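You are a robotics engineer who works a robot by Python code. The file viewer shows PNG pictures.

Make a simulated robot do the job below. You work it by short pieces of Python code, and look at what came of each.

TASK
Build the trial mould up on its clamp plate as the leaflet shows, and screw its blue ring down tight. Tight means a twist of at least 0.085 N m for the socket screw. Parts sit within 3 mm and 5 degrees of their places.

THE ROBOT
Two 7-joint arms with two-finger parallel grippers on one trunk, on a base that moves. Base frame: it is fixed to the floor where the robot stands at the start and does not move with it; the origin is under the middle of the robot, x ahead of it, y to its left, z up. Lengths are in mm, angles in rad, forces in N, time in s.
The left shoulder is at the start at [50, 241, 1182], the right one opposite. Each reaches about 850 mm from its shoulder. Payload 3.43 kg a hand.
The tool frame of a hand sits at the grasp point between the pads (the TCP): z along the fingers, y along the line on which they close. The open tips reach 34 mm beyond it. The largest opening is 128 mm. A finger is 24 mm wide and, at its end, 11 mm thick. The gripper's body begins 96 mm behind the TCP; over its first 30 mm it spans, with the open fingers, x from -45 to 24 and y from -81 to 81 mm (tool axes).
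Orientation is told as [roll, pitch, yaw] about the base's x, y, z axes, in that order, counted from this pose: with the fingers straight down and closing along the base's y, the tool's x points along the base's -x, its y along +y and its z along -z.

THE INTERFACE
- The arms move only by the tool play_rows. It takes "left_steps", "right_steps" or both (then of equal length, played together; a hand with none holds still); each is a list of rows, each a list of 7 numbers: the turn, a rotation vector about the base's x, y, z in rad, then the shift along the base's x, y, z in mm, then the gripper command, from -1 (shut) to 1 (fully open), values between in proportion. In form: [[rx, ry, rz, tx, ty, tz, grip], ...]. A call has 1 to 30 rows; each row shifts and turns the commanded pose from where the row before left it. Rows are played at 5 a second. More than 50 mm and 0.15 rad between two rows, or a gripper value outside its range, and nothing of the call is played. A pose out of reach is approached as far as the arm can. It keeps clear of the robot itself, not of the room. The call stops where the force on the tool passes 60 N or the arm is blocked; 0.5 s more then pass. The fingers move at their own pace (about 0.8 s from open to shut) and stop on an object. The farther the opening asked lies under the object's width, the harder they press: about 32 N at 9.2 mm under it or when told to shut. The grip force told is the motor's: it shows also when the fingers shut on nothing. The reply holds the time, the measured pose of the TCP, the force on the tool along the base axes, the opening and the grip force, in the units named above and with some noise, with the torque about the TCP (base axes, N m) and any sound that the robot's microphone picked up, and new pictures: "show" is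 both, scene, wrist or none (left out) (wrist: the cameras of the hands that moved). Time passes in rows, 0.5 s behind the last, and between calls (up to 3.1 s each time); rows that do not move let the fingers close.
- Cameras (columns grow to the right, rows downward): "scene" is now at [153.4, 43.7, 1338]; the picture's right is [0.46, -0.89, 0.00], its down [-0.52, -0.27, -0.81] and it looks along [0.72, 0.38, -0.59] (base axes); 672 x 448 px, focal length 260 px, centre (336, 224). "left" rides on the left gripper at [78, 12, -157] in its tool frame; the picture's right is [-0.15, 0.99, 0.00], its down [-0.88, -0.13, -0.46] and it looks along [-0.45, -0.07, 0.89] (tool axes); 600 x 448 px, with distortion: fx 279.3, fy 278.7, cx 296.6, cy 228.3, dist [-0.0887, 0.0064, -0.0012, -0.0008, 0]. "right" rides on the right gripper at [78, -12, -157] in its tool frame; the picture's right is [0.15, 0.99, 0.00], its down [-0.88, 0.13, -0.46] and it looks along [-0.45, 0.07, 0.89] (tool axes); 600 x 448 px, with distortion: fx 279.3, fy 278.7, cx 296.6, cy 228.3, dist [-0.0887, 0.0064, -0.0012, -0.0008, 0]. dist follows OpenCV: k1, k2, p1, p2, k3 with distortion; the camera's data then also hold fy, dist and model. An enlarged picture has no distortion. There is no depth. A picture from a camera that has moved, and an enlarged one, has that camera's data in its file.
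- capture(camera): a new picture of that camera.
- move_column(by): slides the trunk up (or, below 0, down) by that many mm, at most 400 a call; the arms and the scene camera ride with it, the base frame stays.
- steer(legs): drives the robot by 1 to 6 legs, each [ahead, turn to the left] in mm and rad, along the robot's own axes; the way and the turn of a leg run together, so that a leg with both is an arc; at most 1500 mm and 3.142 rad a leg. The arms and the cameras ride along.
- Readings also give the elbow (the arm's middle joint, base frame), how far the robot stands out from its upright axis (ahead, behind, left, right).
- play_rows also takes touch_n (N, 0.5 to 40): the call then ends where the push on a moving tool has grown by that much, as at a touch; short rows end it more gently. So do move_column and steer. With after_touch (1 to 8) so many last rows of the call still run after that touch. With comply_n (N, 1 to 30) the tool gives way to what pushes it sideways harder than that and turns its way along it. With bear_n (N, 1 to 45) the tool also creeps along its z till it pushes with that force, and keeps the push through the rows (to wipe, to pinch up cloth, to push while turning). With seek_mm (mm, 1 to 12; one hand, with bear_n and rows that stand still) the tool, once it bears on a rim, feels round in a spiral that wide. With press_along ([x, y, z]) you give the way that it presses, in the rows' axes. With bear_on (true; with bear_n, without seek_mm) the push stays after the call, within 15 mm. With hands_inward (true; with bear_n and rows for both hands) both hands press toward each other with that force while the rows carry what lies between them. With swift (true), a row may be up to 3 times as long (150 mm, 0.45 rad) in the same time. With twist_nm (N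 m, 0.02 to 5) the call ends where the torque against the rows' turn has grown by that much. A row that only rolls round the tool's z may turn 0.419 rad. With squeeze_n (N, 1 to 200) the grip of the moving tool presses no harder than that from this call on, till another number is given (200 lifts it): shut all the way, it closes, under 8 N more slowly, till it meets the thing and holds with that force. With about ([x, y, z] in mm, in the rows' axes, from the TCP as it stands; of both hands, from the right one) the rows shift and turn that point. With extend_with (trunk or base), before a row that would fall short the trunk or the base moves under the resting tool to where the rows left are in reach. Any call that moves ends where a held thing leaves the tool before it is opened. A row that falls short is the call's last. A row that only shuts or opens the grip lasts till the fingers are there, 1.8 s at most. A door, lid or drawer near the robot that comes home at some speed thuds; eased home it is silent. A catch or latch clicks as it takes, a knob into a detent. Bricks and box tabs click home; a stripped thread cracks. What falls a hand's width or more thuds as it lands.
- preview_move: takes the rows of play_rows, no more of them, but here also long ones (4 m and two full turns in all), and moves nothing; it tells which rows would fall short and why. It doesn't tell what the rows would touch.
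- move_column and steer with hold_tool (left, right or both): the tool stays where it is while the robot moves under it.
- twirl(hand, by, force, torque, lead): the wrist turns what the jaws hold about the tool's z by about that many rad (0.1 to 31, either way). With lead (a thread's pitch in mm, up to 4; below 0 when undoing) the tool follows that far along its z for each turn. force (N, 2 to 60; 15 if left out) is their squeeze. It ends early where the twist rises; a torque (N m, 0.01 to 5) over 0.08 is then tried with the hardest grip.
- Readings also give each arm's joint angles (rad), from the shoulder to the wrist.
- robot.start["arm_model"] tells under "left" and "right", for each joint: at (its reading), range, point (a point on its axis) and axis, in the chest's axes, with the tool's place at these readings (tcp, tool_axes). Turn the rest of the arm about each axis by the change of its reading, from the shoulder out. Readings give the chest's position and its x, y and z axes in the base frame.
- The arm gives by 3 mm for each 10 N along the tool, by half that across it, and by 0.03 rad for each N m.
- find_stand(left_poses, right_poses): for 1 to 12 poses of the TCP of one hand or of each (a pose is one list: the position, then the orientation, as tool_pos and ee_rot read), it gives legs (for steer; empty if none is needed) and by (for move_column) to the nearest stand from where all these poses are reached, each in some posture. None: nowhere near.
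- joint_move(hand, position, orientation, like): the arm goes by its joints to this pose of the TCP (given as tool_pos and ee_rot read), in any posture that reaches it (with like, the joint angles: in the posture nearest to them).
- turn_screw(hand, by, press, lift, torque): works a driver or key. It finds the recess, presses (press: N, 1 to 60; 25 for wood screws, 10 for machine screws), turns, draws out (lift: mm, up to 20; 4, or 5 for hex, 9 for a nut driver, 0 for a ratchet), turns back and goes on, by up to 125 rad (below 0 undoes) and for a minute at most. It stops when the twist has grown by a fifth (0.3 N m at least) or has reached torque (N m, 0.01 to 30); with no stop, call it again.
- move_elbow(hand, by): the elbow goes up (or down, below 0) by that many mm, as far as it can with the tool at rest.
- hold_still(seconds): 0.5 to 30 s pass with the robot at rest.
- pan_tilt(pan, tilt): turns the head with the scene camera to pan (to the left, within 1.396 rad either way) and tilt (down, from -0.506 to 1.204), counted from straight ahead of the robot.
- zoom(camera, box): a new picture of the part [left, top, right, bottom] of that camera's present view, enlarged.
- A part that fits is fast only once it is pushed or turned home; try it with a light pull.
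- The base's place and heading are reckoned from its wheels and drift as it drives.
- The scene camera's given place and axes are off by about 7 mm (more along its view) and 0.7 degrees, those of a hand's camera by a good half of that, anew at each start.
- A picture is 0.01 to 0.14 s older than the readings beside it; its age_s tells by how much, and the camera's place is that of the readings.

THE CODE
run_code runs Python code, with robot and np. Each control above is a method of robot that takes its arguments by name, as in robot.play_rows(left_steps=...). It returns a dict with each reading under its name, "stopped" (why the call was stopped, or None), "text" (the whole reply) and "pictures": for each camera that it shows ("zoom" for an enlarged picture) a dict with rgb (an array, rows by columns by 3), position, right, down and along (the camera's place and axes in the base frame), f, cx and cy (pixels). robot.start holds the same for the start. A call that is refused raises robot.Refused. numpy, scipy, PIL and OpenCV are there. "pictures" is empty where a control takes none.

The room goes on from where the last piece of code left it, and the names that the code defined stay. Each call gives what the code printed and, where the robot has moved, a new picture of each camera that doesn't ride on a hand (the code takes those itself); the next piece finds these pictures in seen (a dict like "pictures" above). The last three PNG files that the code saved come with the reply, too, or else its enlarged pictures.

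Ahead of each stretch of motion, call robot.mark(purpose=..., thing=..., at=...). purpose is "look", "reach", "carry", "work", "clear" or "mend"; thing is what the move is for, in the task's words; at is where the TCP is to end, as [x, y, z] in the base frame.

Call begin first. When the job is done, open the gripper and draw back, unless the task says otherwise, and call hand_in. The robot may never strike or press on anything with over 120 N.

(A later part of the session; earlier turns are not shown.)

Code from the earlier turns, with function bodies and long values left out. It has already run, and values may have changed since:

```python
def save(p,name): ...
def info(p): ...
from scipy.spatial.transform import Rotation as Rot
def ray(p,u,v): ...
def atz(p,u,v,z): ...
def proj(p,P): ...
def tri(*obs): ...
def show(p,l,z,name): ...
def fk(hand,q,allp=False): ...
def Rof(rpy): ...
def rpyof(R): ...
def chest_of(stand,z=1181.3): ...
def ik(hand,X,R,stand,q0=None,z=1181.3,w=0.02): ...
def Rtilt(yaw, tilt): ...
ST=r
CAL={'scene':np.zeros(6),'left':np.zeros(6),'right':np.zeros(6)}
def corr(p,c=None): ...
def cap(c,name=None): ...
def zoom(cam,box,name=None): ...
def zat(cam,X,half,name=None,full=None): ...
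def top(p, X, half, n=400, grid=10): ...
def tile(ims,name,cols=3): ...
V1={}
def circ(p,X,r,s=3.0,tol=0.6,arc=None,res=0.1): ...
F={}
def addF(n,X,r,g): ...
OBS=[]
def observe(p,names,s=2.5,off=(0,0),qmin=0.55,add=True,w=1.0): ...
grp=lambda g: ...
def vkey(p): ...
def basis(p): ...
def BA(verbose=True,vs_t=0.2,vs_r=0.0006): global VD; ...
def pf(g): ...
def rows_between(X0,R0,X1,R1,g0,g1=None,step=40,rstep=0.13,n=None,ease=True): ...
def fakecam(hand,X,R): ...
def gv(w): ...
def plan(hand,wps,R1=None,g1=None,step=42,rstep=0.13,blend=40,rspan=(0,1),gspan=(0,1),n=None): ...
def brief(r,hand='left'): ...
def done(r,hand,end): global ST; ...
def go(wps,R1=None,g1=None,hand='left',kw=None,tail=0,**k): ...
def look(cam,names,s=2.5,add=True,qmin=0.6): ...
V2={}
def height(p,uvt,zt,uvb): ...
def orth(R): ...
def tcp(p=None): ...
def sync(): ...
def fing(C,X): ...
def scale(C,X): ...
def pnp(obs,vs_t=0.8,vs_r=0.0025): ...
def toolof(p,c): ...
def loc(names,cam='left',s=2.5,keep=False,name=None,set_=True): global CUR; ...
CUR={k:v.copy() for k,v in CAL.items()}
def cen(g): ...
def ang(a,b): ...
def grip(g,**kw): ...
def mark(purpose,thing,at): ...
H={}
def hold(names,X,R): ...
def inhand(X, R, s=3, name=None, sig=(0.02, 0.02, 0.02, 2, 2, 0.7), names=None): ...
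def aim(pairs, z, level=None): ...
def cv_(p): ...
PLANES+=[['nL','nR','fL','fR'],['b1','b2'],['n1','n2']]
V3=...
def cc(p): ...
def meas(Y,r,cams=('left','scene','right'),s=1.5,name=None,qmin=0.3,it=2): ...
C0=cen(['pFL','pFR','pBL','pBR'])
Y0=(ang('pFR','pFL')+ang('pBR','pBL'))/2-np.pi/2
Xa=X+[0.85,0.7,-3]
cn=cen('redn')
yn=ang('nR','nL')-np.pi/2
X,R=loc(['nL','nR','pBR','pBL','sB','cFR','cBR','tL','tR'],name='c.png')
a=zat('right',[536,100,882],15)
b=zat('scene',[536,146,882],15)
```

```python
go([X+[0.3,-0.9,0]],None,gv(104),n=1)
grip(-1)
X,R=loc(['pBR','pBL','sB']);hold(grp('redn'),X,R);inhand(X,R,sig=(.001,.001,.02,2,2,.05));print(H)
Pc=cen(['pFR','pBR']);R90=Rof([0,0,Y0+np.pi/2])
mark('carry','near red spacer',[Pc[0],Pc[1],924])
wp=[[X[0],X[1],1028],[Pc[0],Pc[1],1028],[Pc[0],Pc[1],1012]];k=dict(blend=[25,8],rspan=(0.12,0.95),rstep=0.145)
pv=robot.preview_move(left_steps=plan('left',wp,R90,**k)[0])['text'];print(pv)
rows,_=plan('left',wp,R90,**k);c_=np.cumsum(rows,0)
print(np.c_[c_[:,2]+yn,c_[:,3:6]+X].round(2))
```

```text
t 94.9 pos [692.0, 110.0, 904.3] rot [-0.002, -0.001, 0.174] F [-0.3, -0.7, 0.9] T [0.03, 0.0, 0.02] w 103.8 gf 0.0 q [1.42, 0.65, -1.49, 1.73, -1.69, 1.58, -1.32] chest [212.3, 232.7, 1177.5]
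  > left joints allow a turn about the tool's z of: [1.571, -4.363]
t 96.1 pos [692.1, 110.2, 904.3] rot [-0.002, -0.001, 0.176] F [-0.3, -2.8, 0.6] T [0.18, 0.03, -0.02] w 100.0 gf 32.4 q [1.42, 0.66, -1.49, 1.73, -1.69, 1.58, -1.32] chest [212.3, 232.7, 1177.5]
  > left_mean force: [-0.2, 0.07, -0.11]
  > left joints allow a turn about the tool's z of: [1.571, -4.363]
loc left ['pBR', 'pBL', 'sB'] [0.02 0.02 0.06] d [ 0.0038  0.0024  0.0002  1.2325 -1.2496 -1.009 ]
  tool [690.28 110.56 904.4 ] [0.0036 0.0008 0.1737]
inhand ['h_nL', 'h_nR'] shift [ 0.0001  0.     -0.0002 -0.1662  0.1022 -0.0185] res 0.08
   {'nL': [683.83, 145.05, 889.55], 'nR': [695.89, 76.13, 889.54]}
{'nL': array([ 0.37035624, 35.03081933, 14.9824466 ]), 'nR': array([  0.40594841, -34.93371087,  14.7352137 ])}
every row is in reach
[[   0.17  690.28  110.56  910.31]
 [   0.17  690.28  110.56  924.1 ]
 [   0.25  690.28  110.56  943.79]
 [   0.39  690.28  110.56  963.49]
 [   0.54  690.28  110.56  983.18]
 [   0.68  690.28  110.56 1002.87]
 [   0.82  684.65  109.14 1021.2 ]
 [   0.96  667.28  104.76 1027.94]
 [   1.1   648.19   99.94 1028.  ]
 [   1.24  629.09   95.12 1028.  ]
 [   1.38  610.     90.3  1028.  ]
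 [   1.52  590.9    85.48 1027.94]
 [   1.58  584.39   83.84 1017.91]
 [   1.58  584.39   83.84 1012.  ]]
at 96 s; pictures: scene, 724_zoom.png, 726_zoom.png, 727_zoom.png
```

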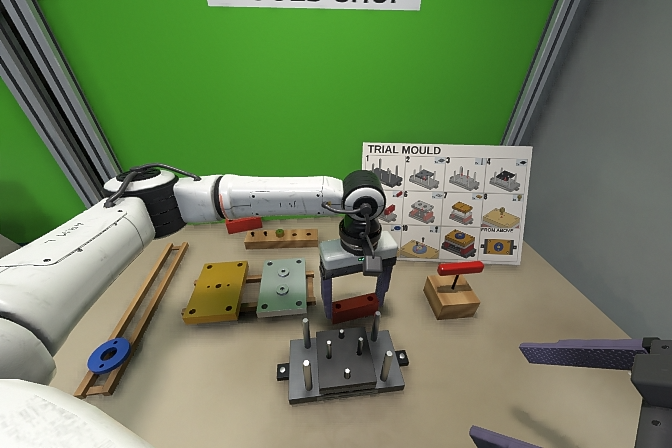

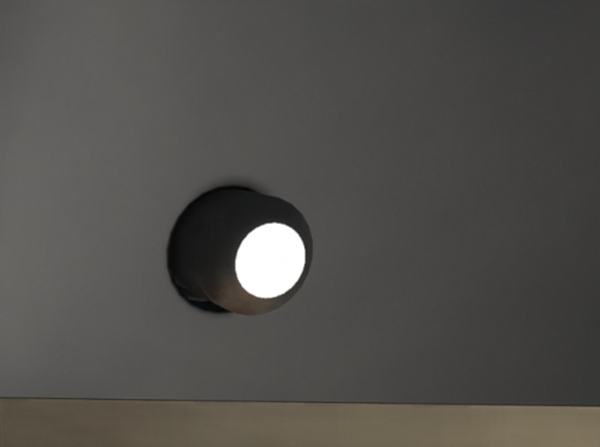

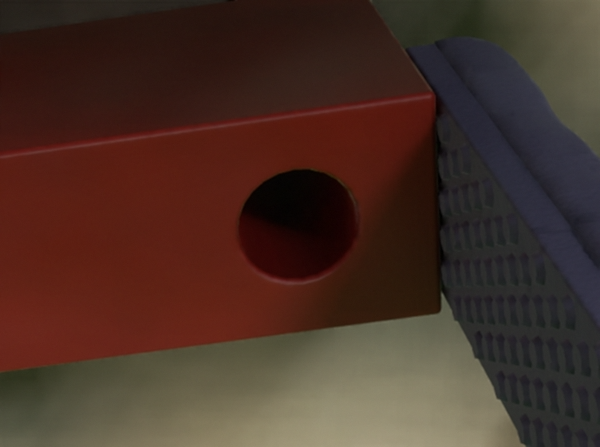

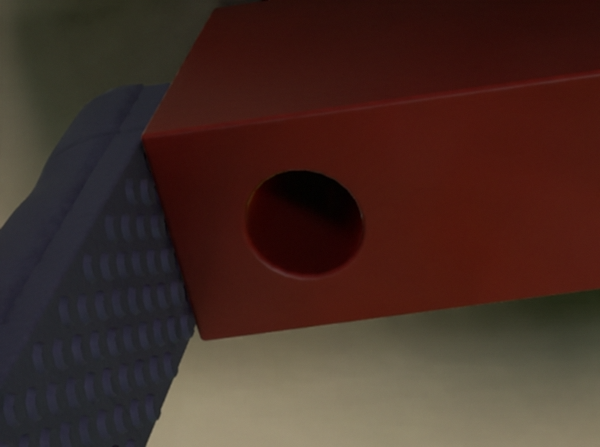

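```python
addF('vx',cn+20*np.array([np.cos(yn),np.sin(yn),0]),5,'virt');H['vx']=R.T@(F['vx'][0]-X)
for n in grp('redn'):F[n][2]='gone'
go(wp,R90,tail=4,**k)
CREF=['pFL','pBL','sF','sB','pFR','pBR']
X,R=loc(CREF+['tL','tR'],s=3.5,name='c.png');o=inhand(X,R,names=['nL','nR'],sig=(.001,.01,.02,1,1,.5))
PS={'nL':'pFR','nR':'pBR'};Xn,Rn=aim(PS,991)
cap('left','a.png');a=zat('right',[Pc[0],Pc[1],960],55);b=zat('scene',[Pc[0],Pc[1],960],55);tile([a['rgb'],b['rgb']],'b.png')
```

```text
t 99.8 pos [585.9, 81.1, 1011.8] rot [-0.006, -0.002, 1.577] F [-0.1, -1.4, -7.6] T [0.03, -0.03, 0.01] w 100.0 gf 31.9 q [1.61, 0.48, -1.39, 1.9, -1.47, 1.75, 0.44] chest [212.7, 232.5, 1177.5]
  > left_mean force: [-0.1, 0.13, -7.36]
  > left joints allow a turn about the tool's z of: [3.316, -2.618]
loc left ['pFL', 'pBL', 'sF', 'sB', 'tL'] [0.03 0.03 0.04 0.08 0.24] d [-0.0001  0.0003 -0.0006 -0.0189 -0.2743 -0.1014]
  tool [ 584.74   82.47 1011.65] [-0.0031 -0.0019  1.5761]
inhand ['h_nL', 'h_nR'] shift [ 0.      0.0019  0.0017  0.0268  0.2652 -0.4848] res 0.02
   {'nL': [549.8, 82.15, 996.14], 'nR': [619.76, 82.6, 996.47], 'vx': [584.77, 102.52, 996.38]}
aim d [-0.32  1.52 -5.3 ] turn [-0.0037  0.0047  0.0039]
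at 100 s; pictures: scene, c.png, a.png, b.png
```

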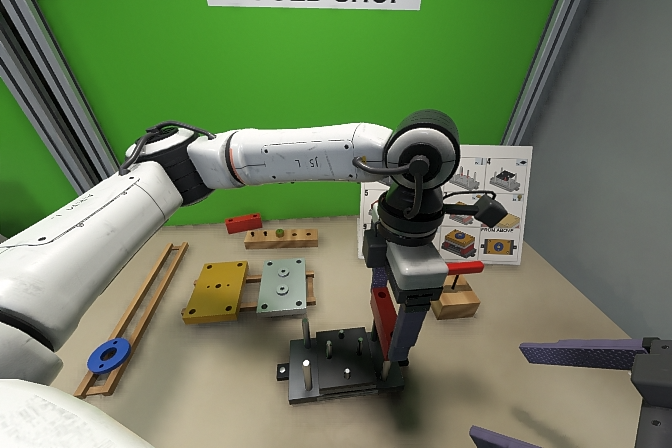

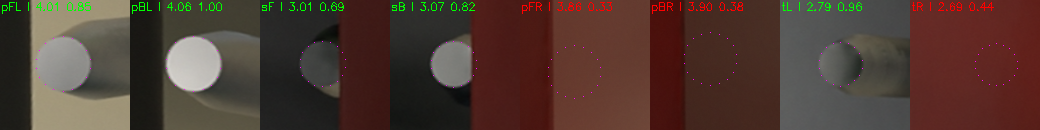

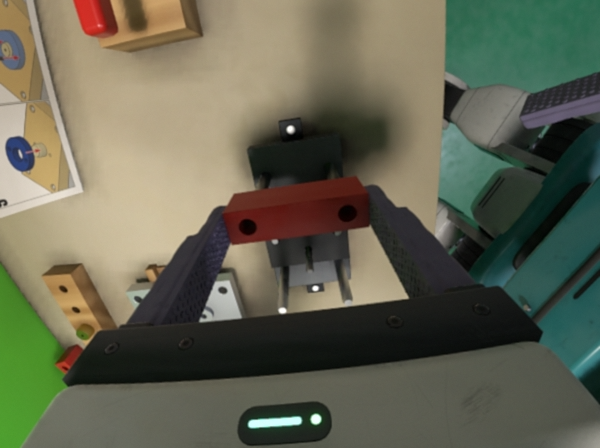

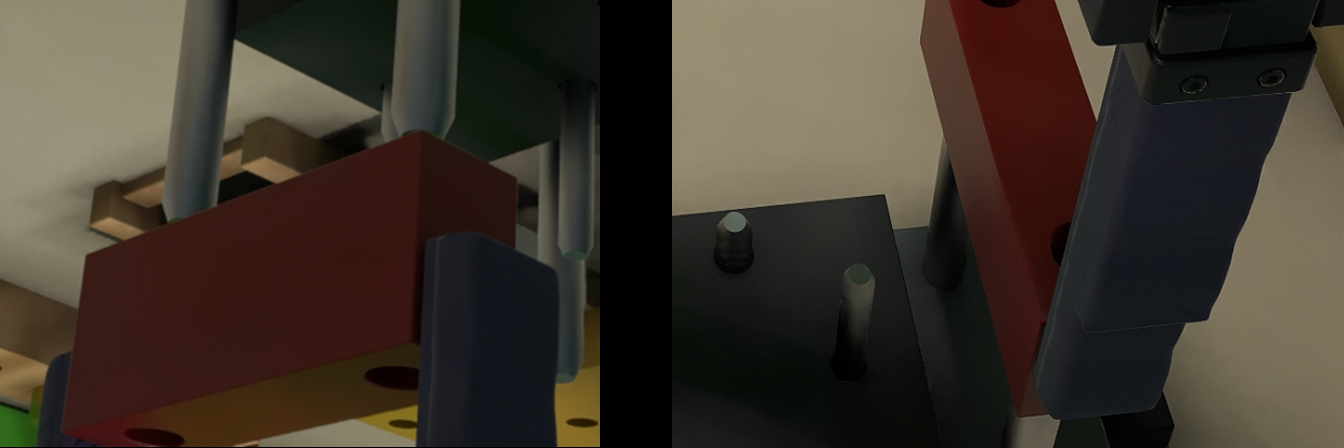

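```python
Xa=X+(Xn-X)*[0.8,0.8,1]
go([Xa,Xa+[0,0,-14]],Rn,blend=0.5,step=3.5,rspan=(0,0.3),kw=dict(touch_n=7),tail=2)
X,R=loc(CREF+['tL','tR'],s=3,name='c.png');o=inhand(X,R,names=['nL','nR'],sig=(.001,.01,.02,1,1,.3));Xn,Rn=aim(PS,970)
a=zat('right',[Pc[0],Pc[1],950],55,'b.png')
```

```text
t 102.0 pos [586.2, 83.7, 992.7] rot [-0.003, 0.003, 1.583] F [-1.7, 1.8, -7.1] T [0.05, 0.04, -0.03] w 100.0 gf 31.7 q [1.58, 0.5, -1.43, 1.92, -1.52, 1.7, 0.45] chest [211.7, 232.1, 1181.4]
  > left_mean force: [-0.99, 1.4, -6.77]
  > left joints allow a turn about the tool's z of: [3.316, -2.618]
loc left ['sF', 'sB', 'tL'] [0.15 0.11 0.13] d [ 0.0011  0.0041 -0.0004  1.523  -0.5953 -0.4931]
  tool [584.97  84.65 991.52] [0.0022 0.0055 1.5846]
inhand ['h_nL', 'h_nR'] shift [ 0.      0.0002 -0.0013  0.0045 -0.0144 -0.0068] res 0.0
   {'nL': [549.94, 83.95, 976.19], 'nR': [619.9, 84.91, 976.14], 'vx': [584.77, 104.57, 976.1]}
aim d [-0.55 -0.65 -6.17] turn [ 0.0037 -0.0007 -0.0033]
at 102 s; pictures: scene, c.png, b.png
```

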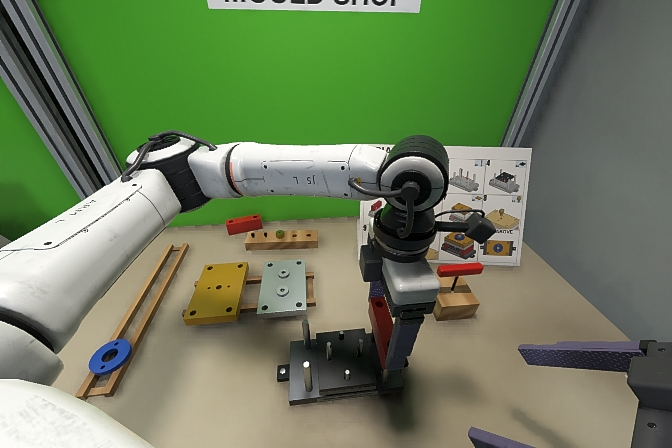

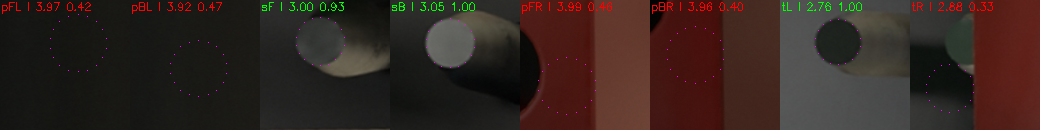

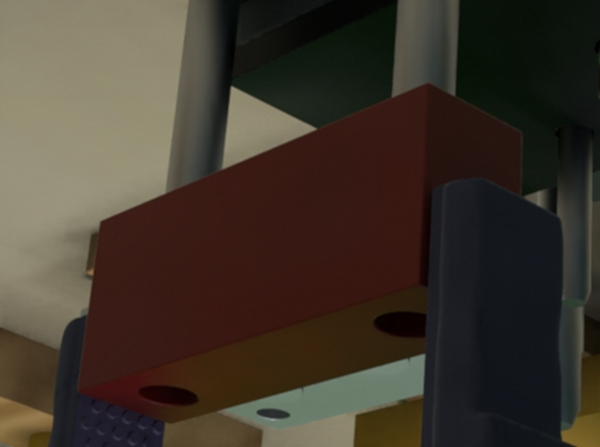

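```python
Xa=X+[-0.35,0.25,-3]
go([Xa,Xa+[0,0,-66.5]],blend=0.5,step=4.5,kw=dict(touch_n=12),tail=2)
X,R=tcp();sync();print((X+R@[0,0,15.3]).round(1))
a=zat('right',[Pc[0],Pc[1],900],55,'b.png')
```

```text
t 106.2 pos [585.0, 84.3, 925.1] rot [-0.001, 0.003, 1.585] F [2.4, 0.0, -2.9] T [0.05, 0.1, -0.03] w 100.0 gf 31.9 q [1.46, 0.51, -1.52, 1.94, -1.66, 1.6, 0.45] chest [211.8, 232.1, 1181.5]
  > left_mean force: [2.64, 0.79, -3.48]
  > left joints allow a turn about the tool's z of: [3.316, -2.618]
[585.   84.9 910. ]
at 106 s; pictures: scene, b.png
```

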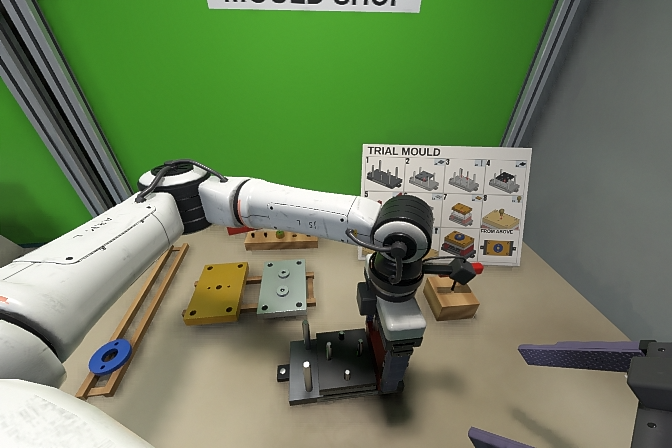

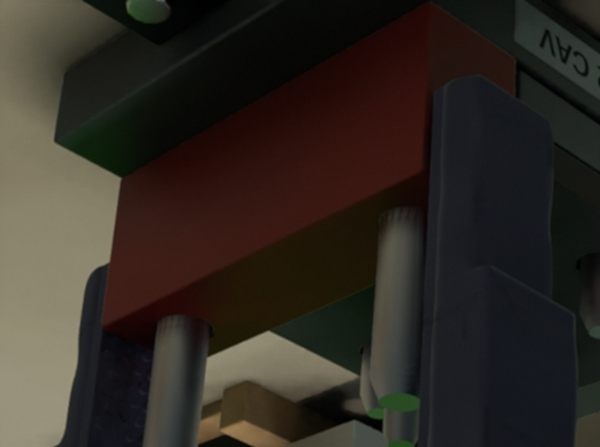

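```python
cf=cen('redf');yf=ang('fR','fL')-np.pi/2;print(cf,yf)
RF=Rtilt(yf,0.45);zd=RF[:,2];nf=np.array([np.cos(yf),np.sin(yf),0])
XG=cf+[0,0,-10]-24*zd-1.5*nf;print(XG)
old=CAL['left'];CAL['left']=old+VD[vkey(V3['redf'])] if vkey(V3['redf']) in VD else old
tile([top(V3['redf'],[1030,370,850.7],60,n=600),V3['redf']['rgb']],'a.png');CAL['left']=old
Pl=cen(['pFL','pBL']);RP=Rtilt(Y0+np.pi/2,0.45)
W=[(X,R),(X+[0,0,90],R),(XG-100*zd,RF),(XG,RF),(XG+[-30,0,125],RF),([Pl[0],Pl[1]-12,1030],RP),([Pl[0],Pl[1]-12,922],RP)]
rows=sum([rows_between(np.array(W[i][0],float),W[i][1],W[i+1][0],W[i+1][1],1,n=3) for i in range(len(W)-1)],[])
print(robot.preview_move(left_steps=rows)['text'])
for pt in([-12,-67,34],[-12,-72,5],[-45,-81,-96]):print((XG+RF@pt).round(1))
```

```text
[1022.92927524  392.96423965  889.56458821] 0.25741137955493043
[1011.38347161  389.924788    901.17531867]
every row is in reach
[1053.2  331.6  875.8]
[1042.3  323.6  901.9]
[1030.8  311.3 1007.2]
at 106 s; pictures: scene, a.png
```

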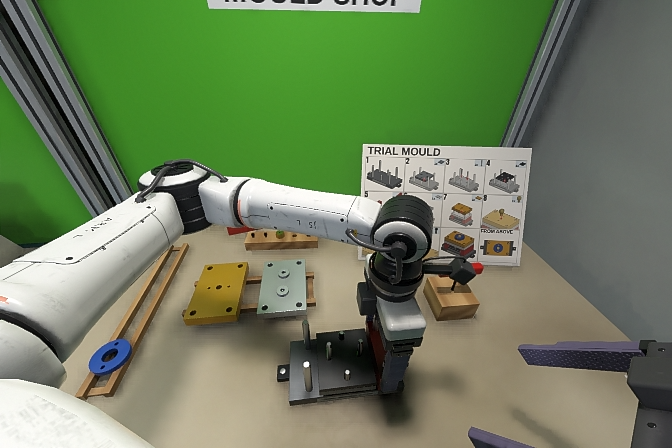

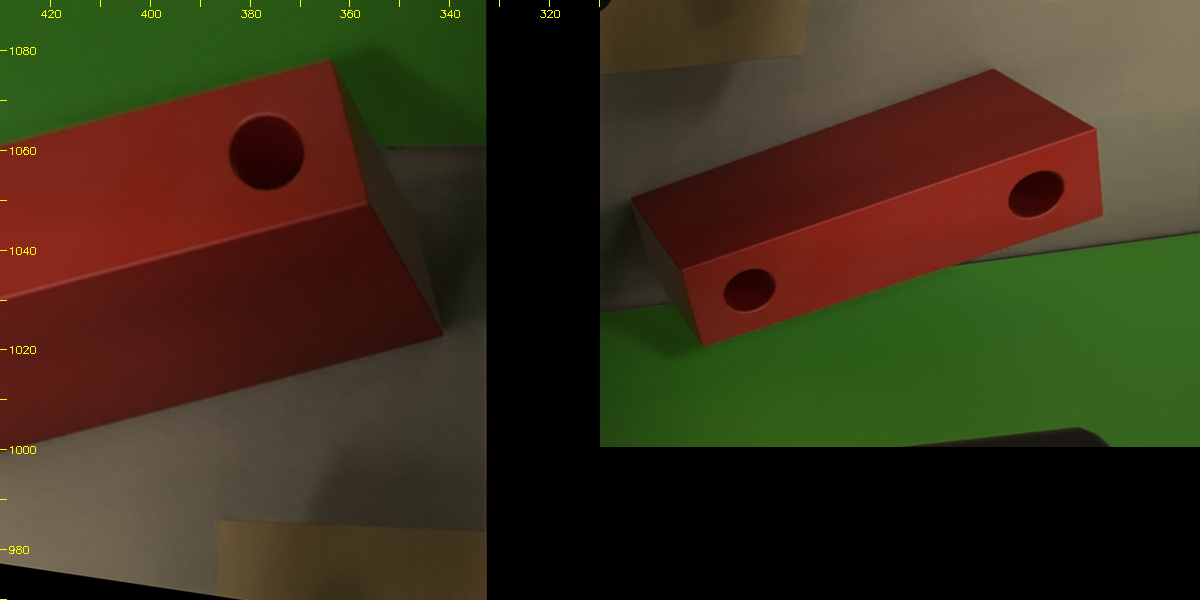

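```python
mark('clear','near red spacer',[X[0],X[1],1000])
grip(gv(112))
go([X+[0,0,75]],step=35,n=3)
mark('reach','far red spacer',XG)
go([[X[0],X[1],1020],XG-110*zd,XG-35*zd],RF,blend=[18,50],rspan=(0.05,0.85),rstep=0.145,tail=4)
X,R=loc(['fL','fR','b1','bu','cBL','gBL','gBR'],s=3.5,keep=True,name='c.png');print(XG-X,35*zd);cap('left','a.png')
```

```text
t 107.8 pos [585.1, 84.1, 925.3] rot [-0.001, 0.005, 1.585] F [0.1, 0.3, -0.2] T [-0.02, 0.01, 0.01] w 111.9 gf 0.0 q [1.46, 0.51, -1.52, 1.94, -1.66, 1.6, 0.44] chest [211.4, 232.2, 1181.5]
  > left_mean force: [0.01, 0.16, -1.62]
  > left joints allow a turn about the tool's z of: [3.316, -2.618]
t 108.9 pos [585.4, 83.5, 998.9] rot [-0.001, 0.005, 1.585] F [-0.4, -0.2, 0.9] T [-0.01, 0.04, 0.02] w 111.9 gf 0.0 q [1.58, 0.5, -1.41, 1.92, -1.51, 1.72, 0.45] chest [211.4, 232.2, 1181.4]
  > left joints allow a turn about the tool's z of: [3.316, -2.443]
t 113.0 pos [995.2, 383.5, 931.4] rot [0.001, -0.452, 0.258] F [0.8, 0.9, -0.3] T [0.01, 0.01, 0.02] w 111.9 gf 0.0 q [1.54, 1.11, -1.64, 1.27, -1.95, 1.24, -2.05] chest [212.2, 232.1, 1179.6]
  > left_mean force: [-0.05, -0.19, 0.06]
  > left joints allow a turn about the tool's z of: [0.873, -5.061]
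loc left ['fL', 'fR', 'b1', 'bu'] [0.02 0.04 0.05 0.06] d [-0.0006 -0.0004 -0.0018  0.1888  0.2566 -0.982 ]
  tool [995.06 383.15 931.62] [ 0.0012 -0.4498  0.2582]
[ 16.32038804   6.77827093 -30.44701764] [ 14.72220354   3.87564412 -31.51564858]
at 113 s; pictures: scene, c.png, a.png
```

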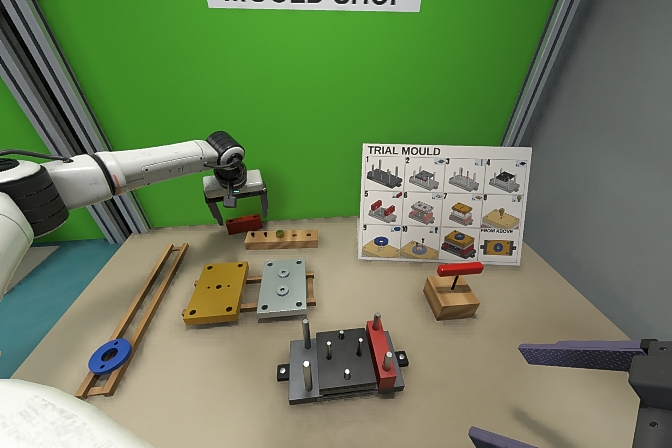

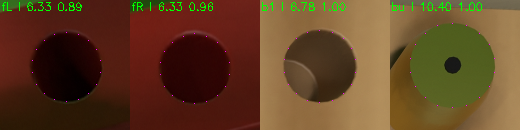

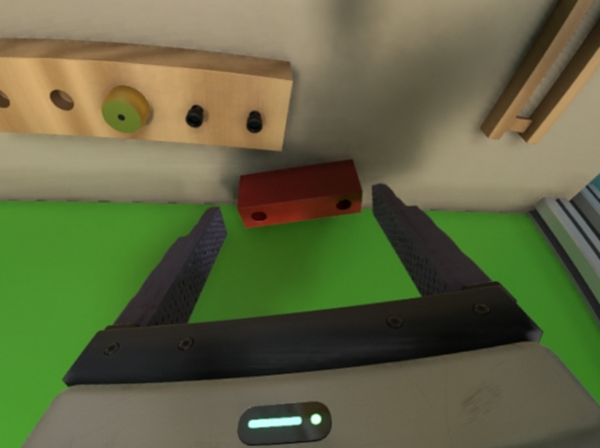

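```python
V4={k:zat('left',F[k][0],8) for k in('w1','w2')};V4['c']=CUR['left'].copy()
def bright(p,g=0.5):return (255*(np.asarray(p['rgb'])/255.)**g).astype(np.uint8)
tile([bright(V4['w1']),bright(V4['w2'])],'b.png')
XT=XG-[0.5,0.8,0]
go([XT-22*zd,XT],RF,blend=5,step=10,tail=2)
X,R=loc(['fL','fR','b1','bu']);print(R.T@(XG-X));cap('left','a.png')
```

```text
t 114.5 pos [1010.9, 390.1, 900.4] rot [0.001, -0.452, 0.258] F [0.2, -0.7, 0.1] T [0.0, 0.0, -0.03] w 111.9 gf 0.1 q [1.48, 1.07, -1.65, 1.16, -1.94, 1.16, -2.09] chest [212.2, 232.1, 1179.6]
  > left_mean force: [0.18, 0.2, 0.08]
  > left joints allow a turn about the tool's z of: [0.873, -5.236]
loc left ['fL', 'fR', 'bu'] [0.04 0.05 0.02] d [ 0.001  -0.0003 -0.0011  0.1442 -0.8611 -0.5833]
  tool [1010.47  389.75  900.18] [ 0.001  -0.4483  0.2574]
[-1.27028178 -0.06335208 -0.49751723]
at 115 s; pictures: scene, b.png, a.png
```

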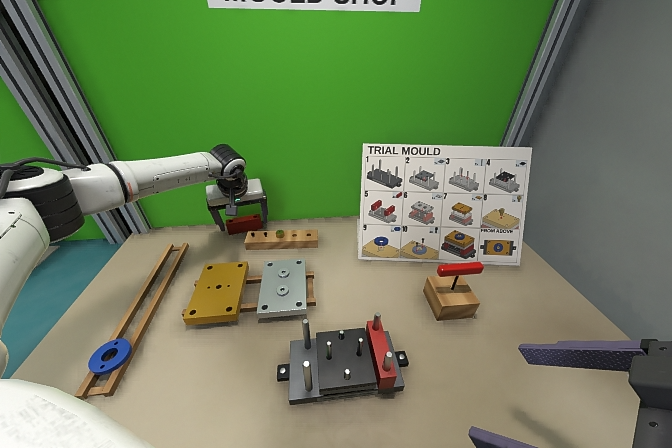

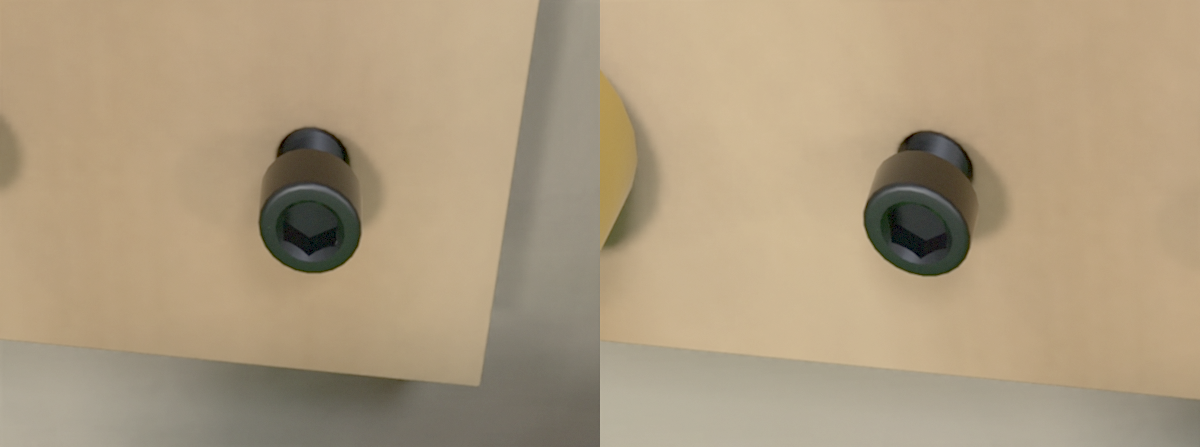

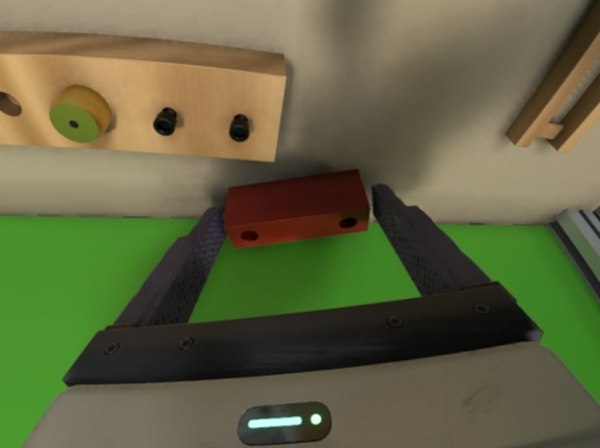

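```python
grip(-1)
X,R=loc(['b1','bu','fL','fR']);hold(grp('redf'),X,R)
addF('vx',cf+20*nf,5,'virt');H['vx']=R.T@(F['vx'][0]-X);print(H)
for n in grp('redf'):F[n][2]='gone'
PS={'fL':'pFL','fR':'pBL'};Xn,Rn=aim(PS,999)
if ST['left_grip_width']>97:
    mark('carry','far red spacer',Xn-[0,0,89])
    go([X+[-6,0,45]],step=20,n=3)
    go([X+[-20,0,130],[Xn[0],Xn[1],1035],Xn],Rn,blend=[60,15],rspan=(0.2,0.9),rstep=0.145,tail=4)
    X,R=loc(CREF+['tL','tR','cFL','cFR','gFR','gFL'],s=3.5,name='c.png');o=inhand(X,R,names=['fL','fR'],sig=(.001,.01,.02,1,1,.5));Xn,Rn=aim(PS,991)
    cap('left','a.png');a=zat('right',[Pl[0],Pl[1],970],55);b=zat('scene',[Pl[0],Pl[1],970],55);tile([a['rgb'],b['rgb']],'b.png')
```

```text
t 115.5 pos [1011.7, 389.7, 901.4] rot [0.0, -0.452, 0.258] F [-0.4, 0.6, -0.3] T [-0.03, 0.02, 0.01] w 99.9 gf 32.1 q [1.48, 1.07, -1.65, 1.16, -1.94, 1.16, -2.09] chest [212.2, 232.0, 1179.6]
  > left_mean force: [-0.06, -0.3, 0.16]
  > left joints allow a turn about the tool's z of: [0.873, -5.236]
loc left ['bu', 'fL', 'fR'] [0.03 0.01 0.03] d [ 0.001  -0.0004 -0.0017 -0.1294 -0.104  -1.8781]
  tool [1010.42  389.62  900.98] [ 0.0012 -0.4501  0.2576]
{'fL': array([-6.69457244, 35.0297873 , 15.95922525]), 'fR': array([ -6.68404073, -34.96500592,  15.8713682 ]), 'vx': array([-24.6975863 ,   0.01876005,  24.61596772])}
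aim d [-427.21 -194.76  109.44] turn [-0.     -0.      1.3239]
t 116.6 pos [1005.6, 391.6, 944.8] rot [0.002, -0.445, 0.256] F [0.1, -0.1, -7.0] T [-0.03, 0.09, 0.0] w 99.9 gf 31.9 q [1.56, 1.1, -1.62, 1.22, -1.94, 1.26, -2.11] chest [213.0, 232.9, 1179.0]
  > left joints allow a turn about the tool's z of: [0.873, -5.236]
t 120.6 pos [585.2, 197.7, 1010.2] rot [-0.004, -0.451, 1.587] F [0.0, 0.0, -7.0] T [-0.06, 0.02, -0.01] w 99.9 gf 32.4 q [2.07, 0.47, -2.0, 1.96, -1.06, 1.68, 0.35] chest [212.9, 232.3, 1180.4]
  > left_mean force: [-0.04, 0.13, -7.32]
  > left joints allow a turn about the tool's z of: [3.491, -2.967]
loc left ['pFL', 'pBL', 'sF', 'sB', 'tL', 'tR', 'cFL', 'cFR', 'gFL'] [0.02 0.05 0.16 0.13 0.14 0.03 0.03 0.12 0.07] d [ 0.0012 -0.0004 -0.0003  0.9767 -0.1274 -0.7733]
  tool [ 584.56  197.43 1010.09] [-0.0049 -0.4527  1.5866]
inhand ['h_fL', 'h_fR'] shift [ 0.     -0.0002  0.0001  0.0114 -0.2408 -0.0419] res 0.0
   {'fL': [549.42, 209.71, 998.47], 'fR': [619.41, 210.62, 998.86], 'vx': [584.15, 230.16, 998.72]}
aim d [-1.36 -2.33 -7.63] turn [-0.0027  0.0057 -0.0025]
at 121 s; pictures: scene, c.png, a.png, b.png
```

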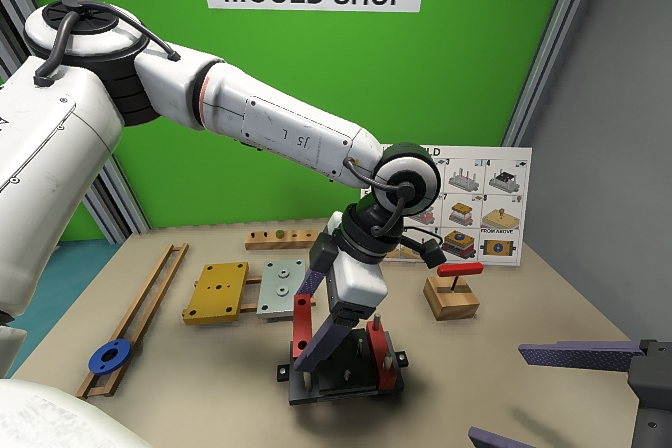

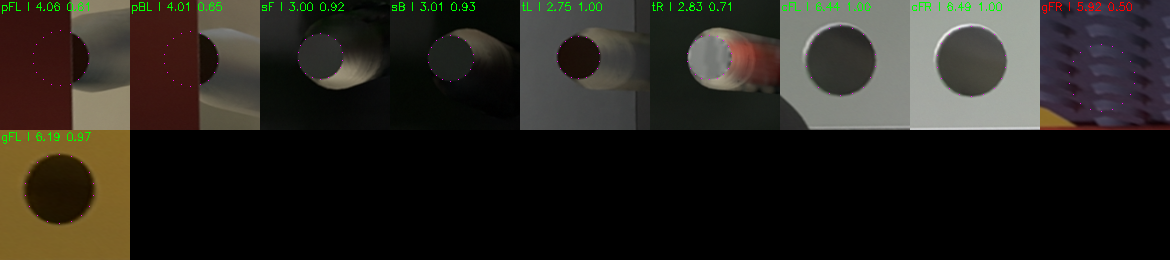

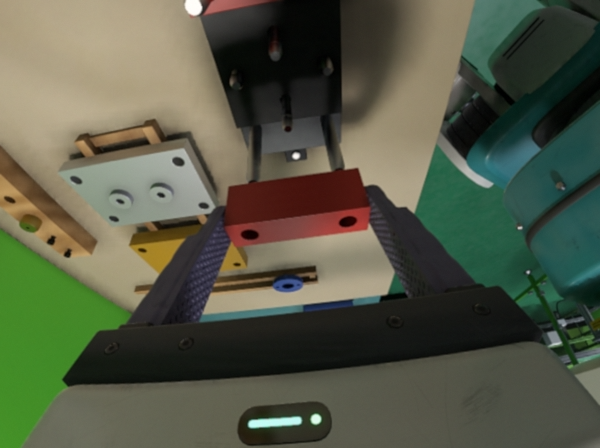

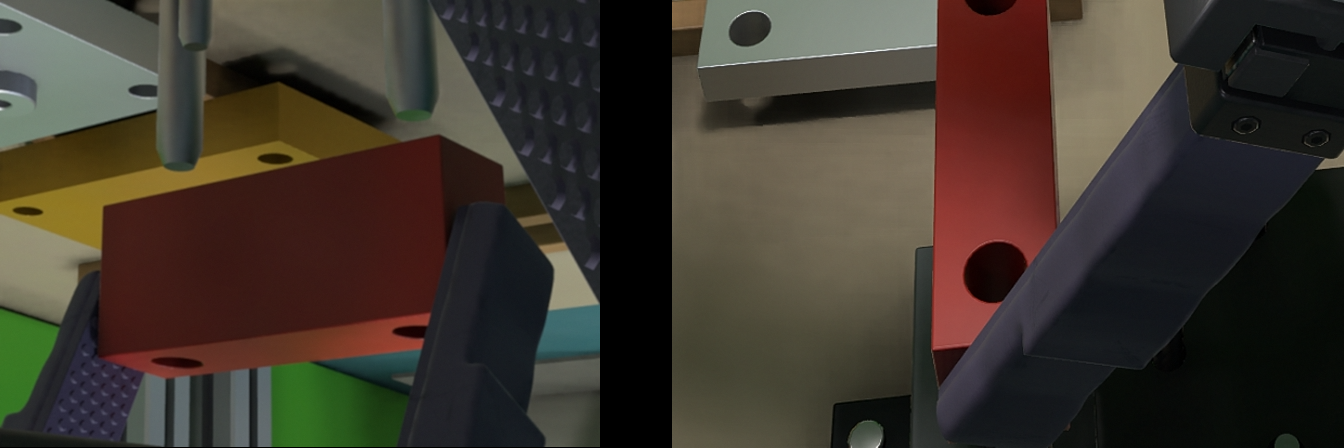

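```python
Xa=X+(Xn-X)*[0.75,0.75,1]
go([Xa],Rn,n=2,tail=2)
L2REF=['pFL','pBL','sF','sB','tL','cFL','cFR','gFL']
X,R=loc(L2REF);o=inhand(X,R,names=['fL','fR'],sig=(.001,.01,.02,1,1,.3),name='c.png');Xn,Rn=aim(PS,989)
dd=(Xn-X)*[0.8,0.8,1]
if np.linalg.norm(dd[:2])<1.5:
    Xa=X+[dd[0],dd[1],-2]
    go([Xa,Xa+[0,0,-16]],blend=0.5,step=3.5,kw=dict(touch_n=7),tail=3)
    X,R=loc(L2REF[2:]);o=inhand(X,R,names=['fL','fR'],sig=(.001,.01,.02,1,1,.3));Xn,Rn=aim(PS,970)
a=zat('right',[Pl[0],Pl[1],950],55,'b.png')
```

```text
t 121.5 pos [585.6, 195.4, 1002.8] rot [0.005, -0.448, 1.574] F [0.4, 0.0, -6.9] T [-0.08, -0.01, -0.01] w 99.9 gf 31.7 q [2.05, 0.46, -2.0, 1.96, -1.07, 1.66, 0.34] chest [212.8, 232.4, 1180.4]
  > left_mean force: [0.43, 0.23, -7.45]
  > left joints allow a turn about the tool's z of: [3.491, -2.967]
loc left ['sF', 'sB', 'tL', 'cFL', 'cFR', 'gFL'] [0.09 0.07 0.21 0.02 0.1  0.04] d [ 0.0006 -0.0005  0.0005  1.9499 -0.1046 -0.9314]
  tool [ 583.75  195.57 1002.49] [ 0.0061 -0.4492  1.5729]
inhand ['h_fL', 'h_fR'] shift [-0.     -0.0003 -0.001   0.0207 -0.0764  0.0409] res 0.0
   {'fL': [548.62, 208.08, 991.2], 'fR': [618.61, 208.31, 990.92], 'vx': [583.55, 228.19, 991.04]}
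aim d [-0.54 -0.4  -2.07] turn [ 0.0009 -0.004   0.0073]
t 123.9 pos [584.7, 195.8, 986.1] rot [0.006, -0.452, 1.576] F [0.7, 3.1, -6.8] T [0.03, -0.01, 0.11] w 99.9 gf 32.3 q [2.02, 0.45, -2.02, 1.96, -1.1, 1.64, 0.35] chest [212.9, 232.7, 1180.4]
  > left_mean force: [-0.15, 2.24, -6.75]
  > left joints allow a turn about the tool's z of: [3.491, -2.967]
loc left ['sF', 'sB', 'tL', 'cFL', 'cFR', 'gFL'] [0.11 0.1  0.15 0.01 0.11 0.03] d [-0.0007  0.0007  0.0003  2.1822  0.5476 -1.1644]
  tool [583.24 195.2  984.56] [ 0.0048 -0.4527  1.5761]
inhand ['h_fL', 'h_fR'] shift [-0.     -0.0002 -0.0004  0.0019 -0.0337  0.0253] res 0.0
   {'fL': [548.09, 207.63, 973.29], 'fR': [618.09, 208.02, 973.11], 'vx': [582.98, 227.82, 973.25]}
aim d [-0.03  0.01 -3.16] turn [-0.0026 -0.0026  0.005 ]
at 124 s; pictures: scene, c.png, b.png
```

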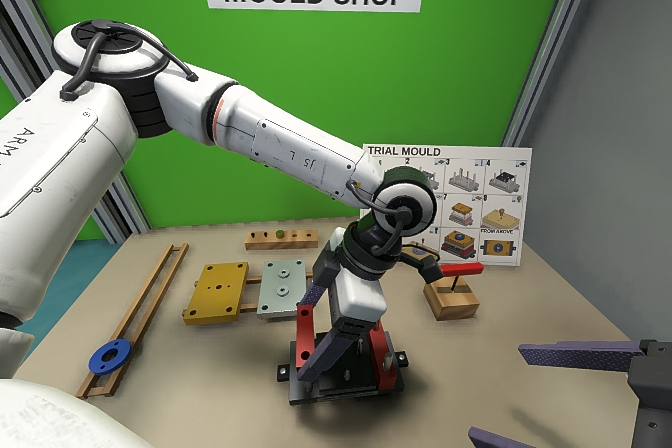

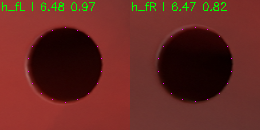

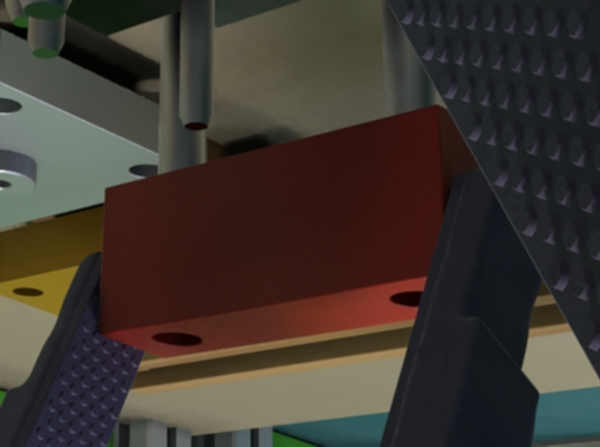

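```python
Xa=X+[0,0.5,-3]
go([Xa,Xa+[0,0,-63]],Rot.from_rotvec([0,0,0.003]).as_matrix()@R,rspan=(0,0.15),blend=0.5,step=4.5,kw=dict(touch_n=12),tail=2)
X,R=loc(['sF','sB','tL','cFL','cFR','gFL','pFL','pBL']);print((X+R@(H['fL']+H['fR'])/2).round(1))
a=zat('scene',[Pl[0],Pl[1]-40,890],70,'b.png')
```

```text
t 127.9 pos [583.9, 195.0, 920.8] rot [0.001, -0.452, 1.578] F [3.0, 0.5, 1.9] T [0.0, -0.03, 0.0] w 99.9 gf 32.1 q [1.9, 0.42, -2.1, 1.95, -1.23, 1.52, 0.39] chest [212.6, 232.5, 1180.5]
  > left_mean force: [2.11, 0.26, 2.52]
  > left joints allow a turn about the tool's z of: [3.491, -2.793]
loc left ['sF', 'sB', 'tL', 'cFR', 'pFL', 'pBL'] [0.08 0.08 0.16 0.01 0.02 0.05] d [ 0.0002 -0.0006  0.0004  0.3911 -0.3497 -0.8173]
  tool [582.92 195.27 920.88] [ 0.0007 -0.4522  1.578 ]
[582.8 207.9 909.5]
at 128 s; pictures: scene, b.png
```

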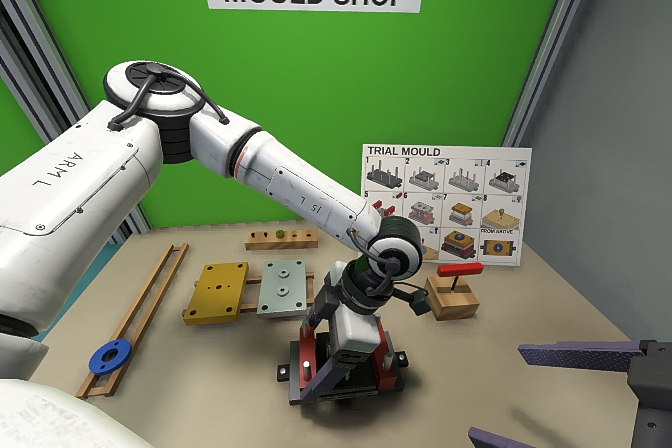

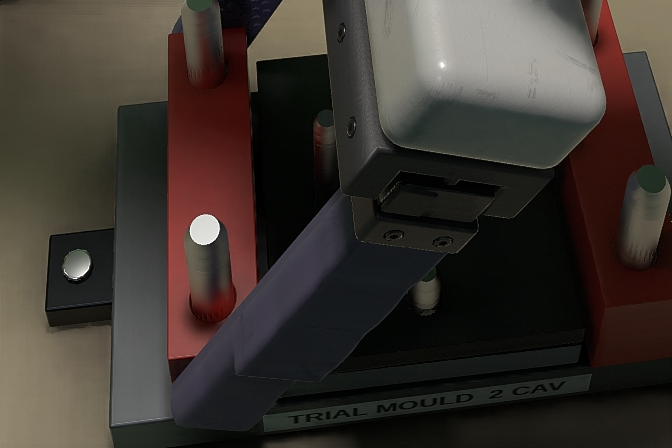

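```python
ccn=cen('core');yc=(ang('cFL','cBL')+ang('cFR','cBR'))/2;print(ccn,yc)
mark('clear','far red spacer',[X[0],X[1],1000])
grip(gv(113))
go([X+[0,0,80]],step=40,n=3)
mark('reach','core plate',[ccn[0],ccn[1],901])
go([[X[0],X[1],1020],[ccn[0],ccn[1],1020],[ccn[0],ccn[1],935]],Rof([0,0,yc]),blend=[18,55],rspan=(0.03,0.88),rstep=0.145,tail=3)
X,R=loc(grp('core')+['pBL','pBR','gFR','gFL','gC','b1','bu'],s=3.5,keep=True,name='c.png');print(R.T@(ccn-X));cap('left','a.png')
loc(['pFL','pFR','pBL','pBR','sF','sB'],'scene');loc(['pFR','pBR','sF','pBL'],'right',s=4)
for n in('tL','tR'):print(n,F[n][0].round(2));meas(F[n][0],2.8,cams=('scene','right'))
zat('scene',[583,146,910],100,'b.png')
```

```text
[765.62873484 259.98287454 882.68916786] 0.010585629155762326
t 129.1 pos [584.0, 195.1, 921.0] rot [0.003, -0.45, 1.577] F [0.4, 0.3, -0.5] T [0.01, -0.01, -0.05] w 112.7 gf 0.0 q [1.9, 0.42, -2.1, 1.95, -1.23, 1.52, 0.39] chest [212.5, 232.5, 1180.5]
  > left_mean force: [0.0, 0.02, -1.7]
  > left joints allow a turn about the tool's z of: [3.491, -2.793]
t 130.2 pos [582.3, 195.3, 1000.5] rot [0.003, -0.448, 1.579] F [-0.2, 0.2, 0.2] T [0.01, 0.03, 0.01] w 112.7 gf 0.1 q [2.04, 0.47, -1.99, 1.96, -1.08, 1.67, 0.36] chest [212.6, 232.5, 1180.4]
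  > left joints allow a turn about the tool's z of: [3.491, -2.967]
t 134.0 pos [766.1, 260.1, 933.1] rot [0.009, -0.002, 0.012] F [-0.2, 0.2, -0.3] T [-0.01, 0.0, 0.02] w 112.7 gf 0.1 q [1.82, 1.07, -1.93, 1.81, -1.49, 1.42, -1.84] chest [212.2, 232.4, 1181.8]
  > left_mean force: [-0.08, -0.07, 0.25]
  > left joints allow a turn about the tool's z of: [1.047, -4.887]
loc left ['cFL', 'cFR', 'cBL', 'cBR', 'gFR', 'gFL', 'gC'] [0.06 0.01 0.03 0.05 0.04 0.01 0.05] d [ 0.0017  0.0002 -0.0005 -0.7678 -0.2732 -1.5555]
  tool [765.69 259.7  932.96] [0.0083 0.0025 0.0122]
[-0.06353955 -0.13159985 50.27501261]
loc scene ['pFL', 'pFR', 'pBL', 'pBR', 'sF', 'sB'] [0.02 0.04 0.03 0.02 0.03 0.02] d [ 0.0001  0.0002  0.0001 -0.0471  0.1005  0.0371]
loc right ['pFR', 'pBR', 'sF'] [0.05 0.05 0.  ] d [-0.0009  0.0009 -0.0008  0.4921 -0.0254 -0.3458]
tL [583.46 171.29 935.44]
meas [583.44 171.6  935.41] [0.04 0.04] [('scene', [583.49, 171.59, 935.4], np.float64(2.86), 1.0), ('right', [583.41, 171.61, 935.4], np.float64(2.89), 0.64)]
tR [583.73 119.57 935.43]
meas [583.69 119.66 935.38] [0.09 0.09] [('scene', [583.79, 119.62, 935.38], np.float64(2.87), 1.0), ('right', [583.55, 119.63, 935.38], np.float64(2.91), 0.72)]
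at 134 s; pictures: scene, c.png, a.png, b.png
```

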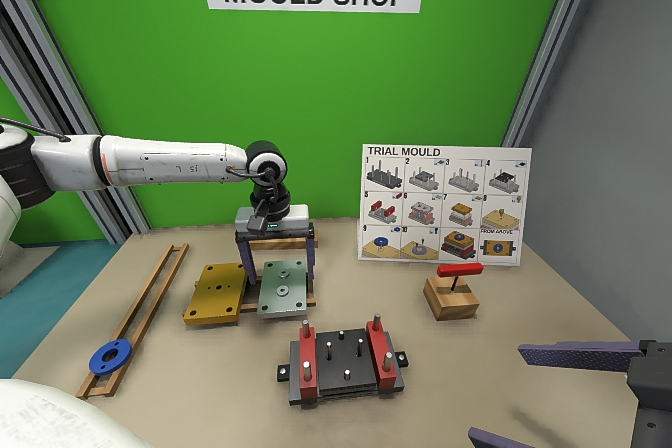

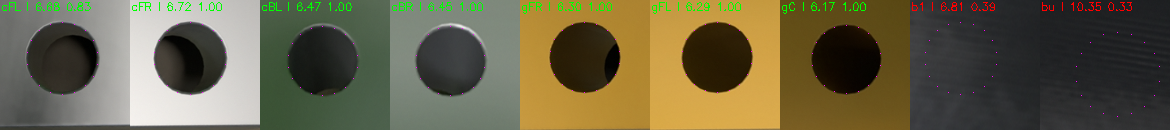

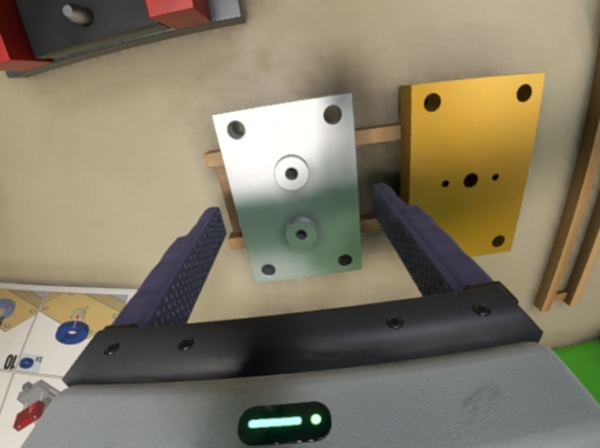

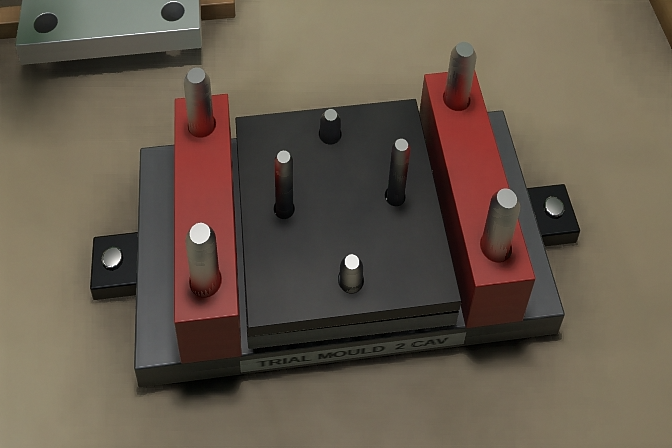

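```python
F['tL'][0]=np.array([583.46,171.6,935.4]);F['tR'][0]=np.array([583.75,119.64,935.4])
OBS[:]=[o for o in OBS if o[0] not in('tL','tR')]
print('core',height(V2['right','clamp'],(184,283),882.7,(184,252)),'gold',height(V2['right','clamp'],(363,371),886.9,(364,339)))
# the clamp plate's bolt heads as further landmarks
addF('mL',[582.6,251,866],4.5,'bolt');addF('mR',[584.8,41,866],4.5,'bolt');PLANES.append(['mL','mR'])
vs=look('scene',['mL','mR','pFL','pFR','pBL','pBR','sF','sB','cFL','cFR','gFL'],s=4)
for p in(V1['left','clamp'],V1['right','clamp'],V2['right','clamp']):vs+=observe(p,['mL','mR'],s=4)
tile(vs,'c.png',9)
go([[ccn[0],ccn[1],901.5]],Rof([0.003,0.001,yc]),gv(109),step=14,tail=2)
X,R=loc(grp('core')+['gFR','gFL','gC']);print(R.T@(ccn-X))
```

```text
core (array([691.5, 213.3, 882.7]), array([692.2, 212.6, 866.4])) gold (array([689.5, 350.6, 886.9]), array([689. , 351. , 868.4]))
t 135.1 pos [767.2, 260.0, 900.9] rot [0.0, 0.003, 0.012] F [-0.3, 0.6, -0.4] T [0.01, 0.0, -0.05] w 109.9 gf 0.0 q [1.78, 1.06, -1.98, 1.8, -1.52, 1.33, -1.84] chest [211.9, 233.4, 1181.9]
  > left_mean force: [0.18, -0.16, -0.04]
  > left joints allow a turn about the tool's z of: [1.047, -4.712]
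loc left ['cFL', 'cFR', 'cBL', 'cBR', 'gFR', 'gFL', 'gC'] [0.03 0.01 0.05 0.04 0.03 0.02 0.02] d [ 0.001   0.0013 -0.0012  0.3125 -1.0044 -0.6672]
  tool [765.96 259.44 900.77] [0.0002 0.0034 0.0121]
[ 0.26251033  0.54049727 18.08176804]
at 135 s; pictures: scene, c.png
```

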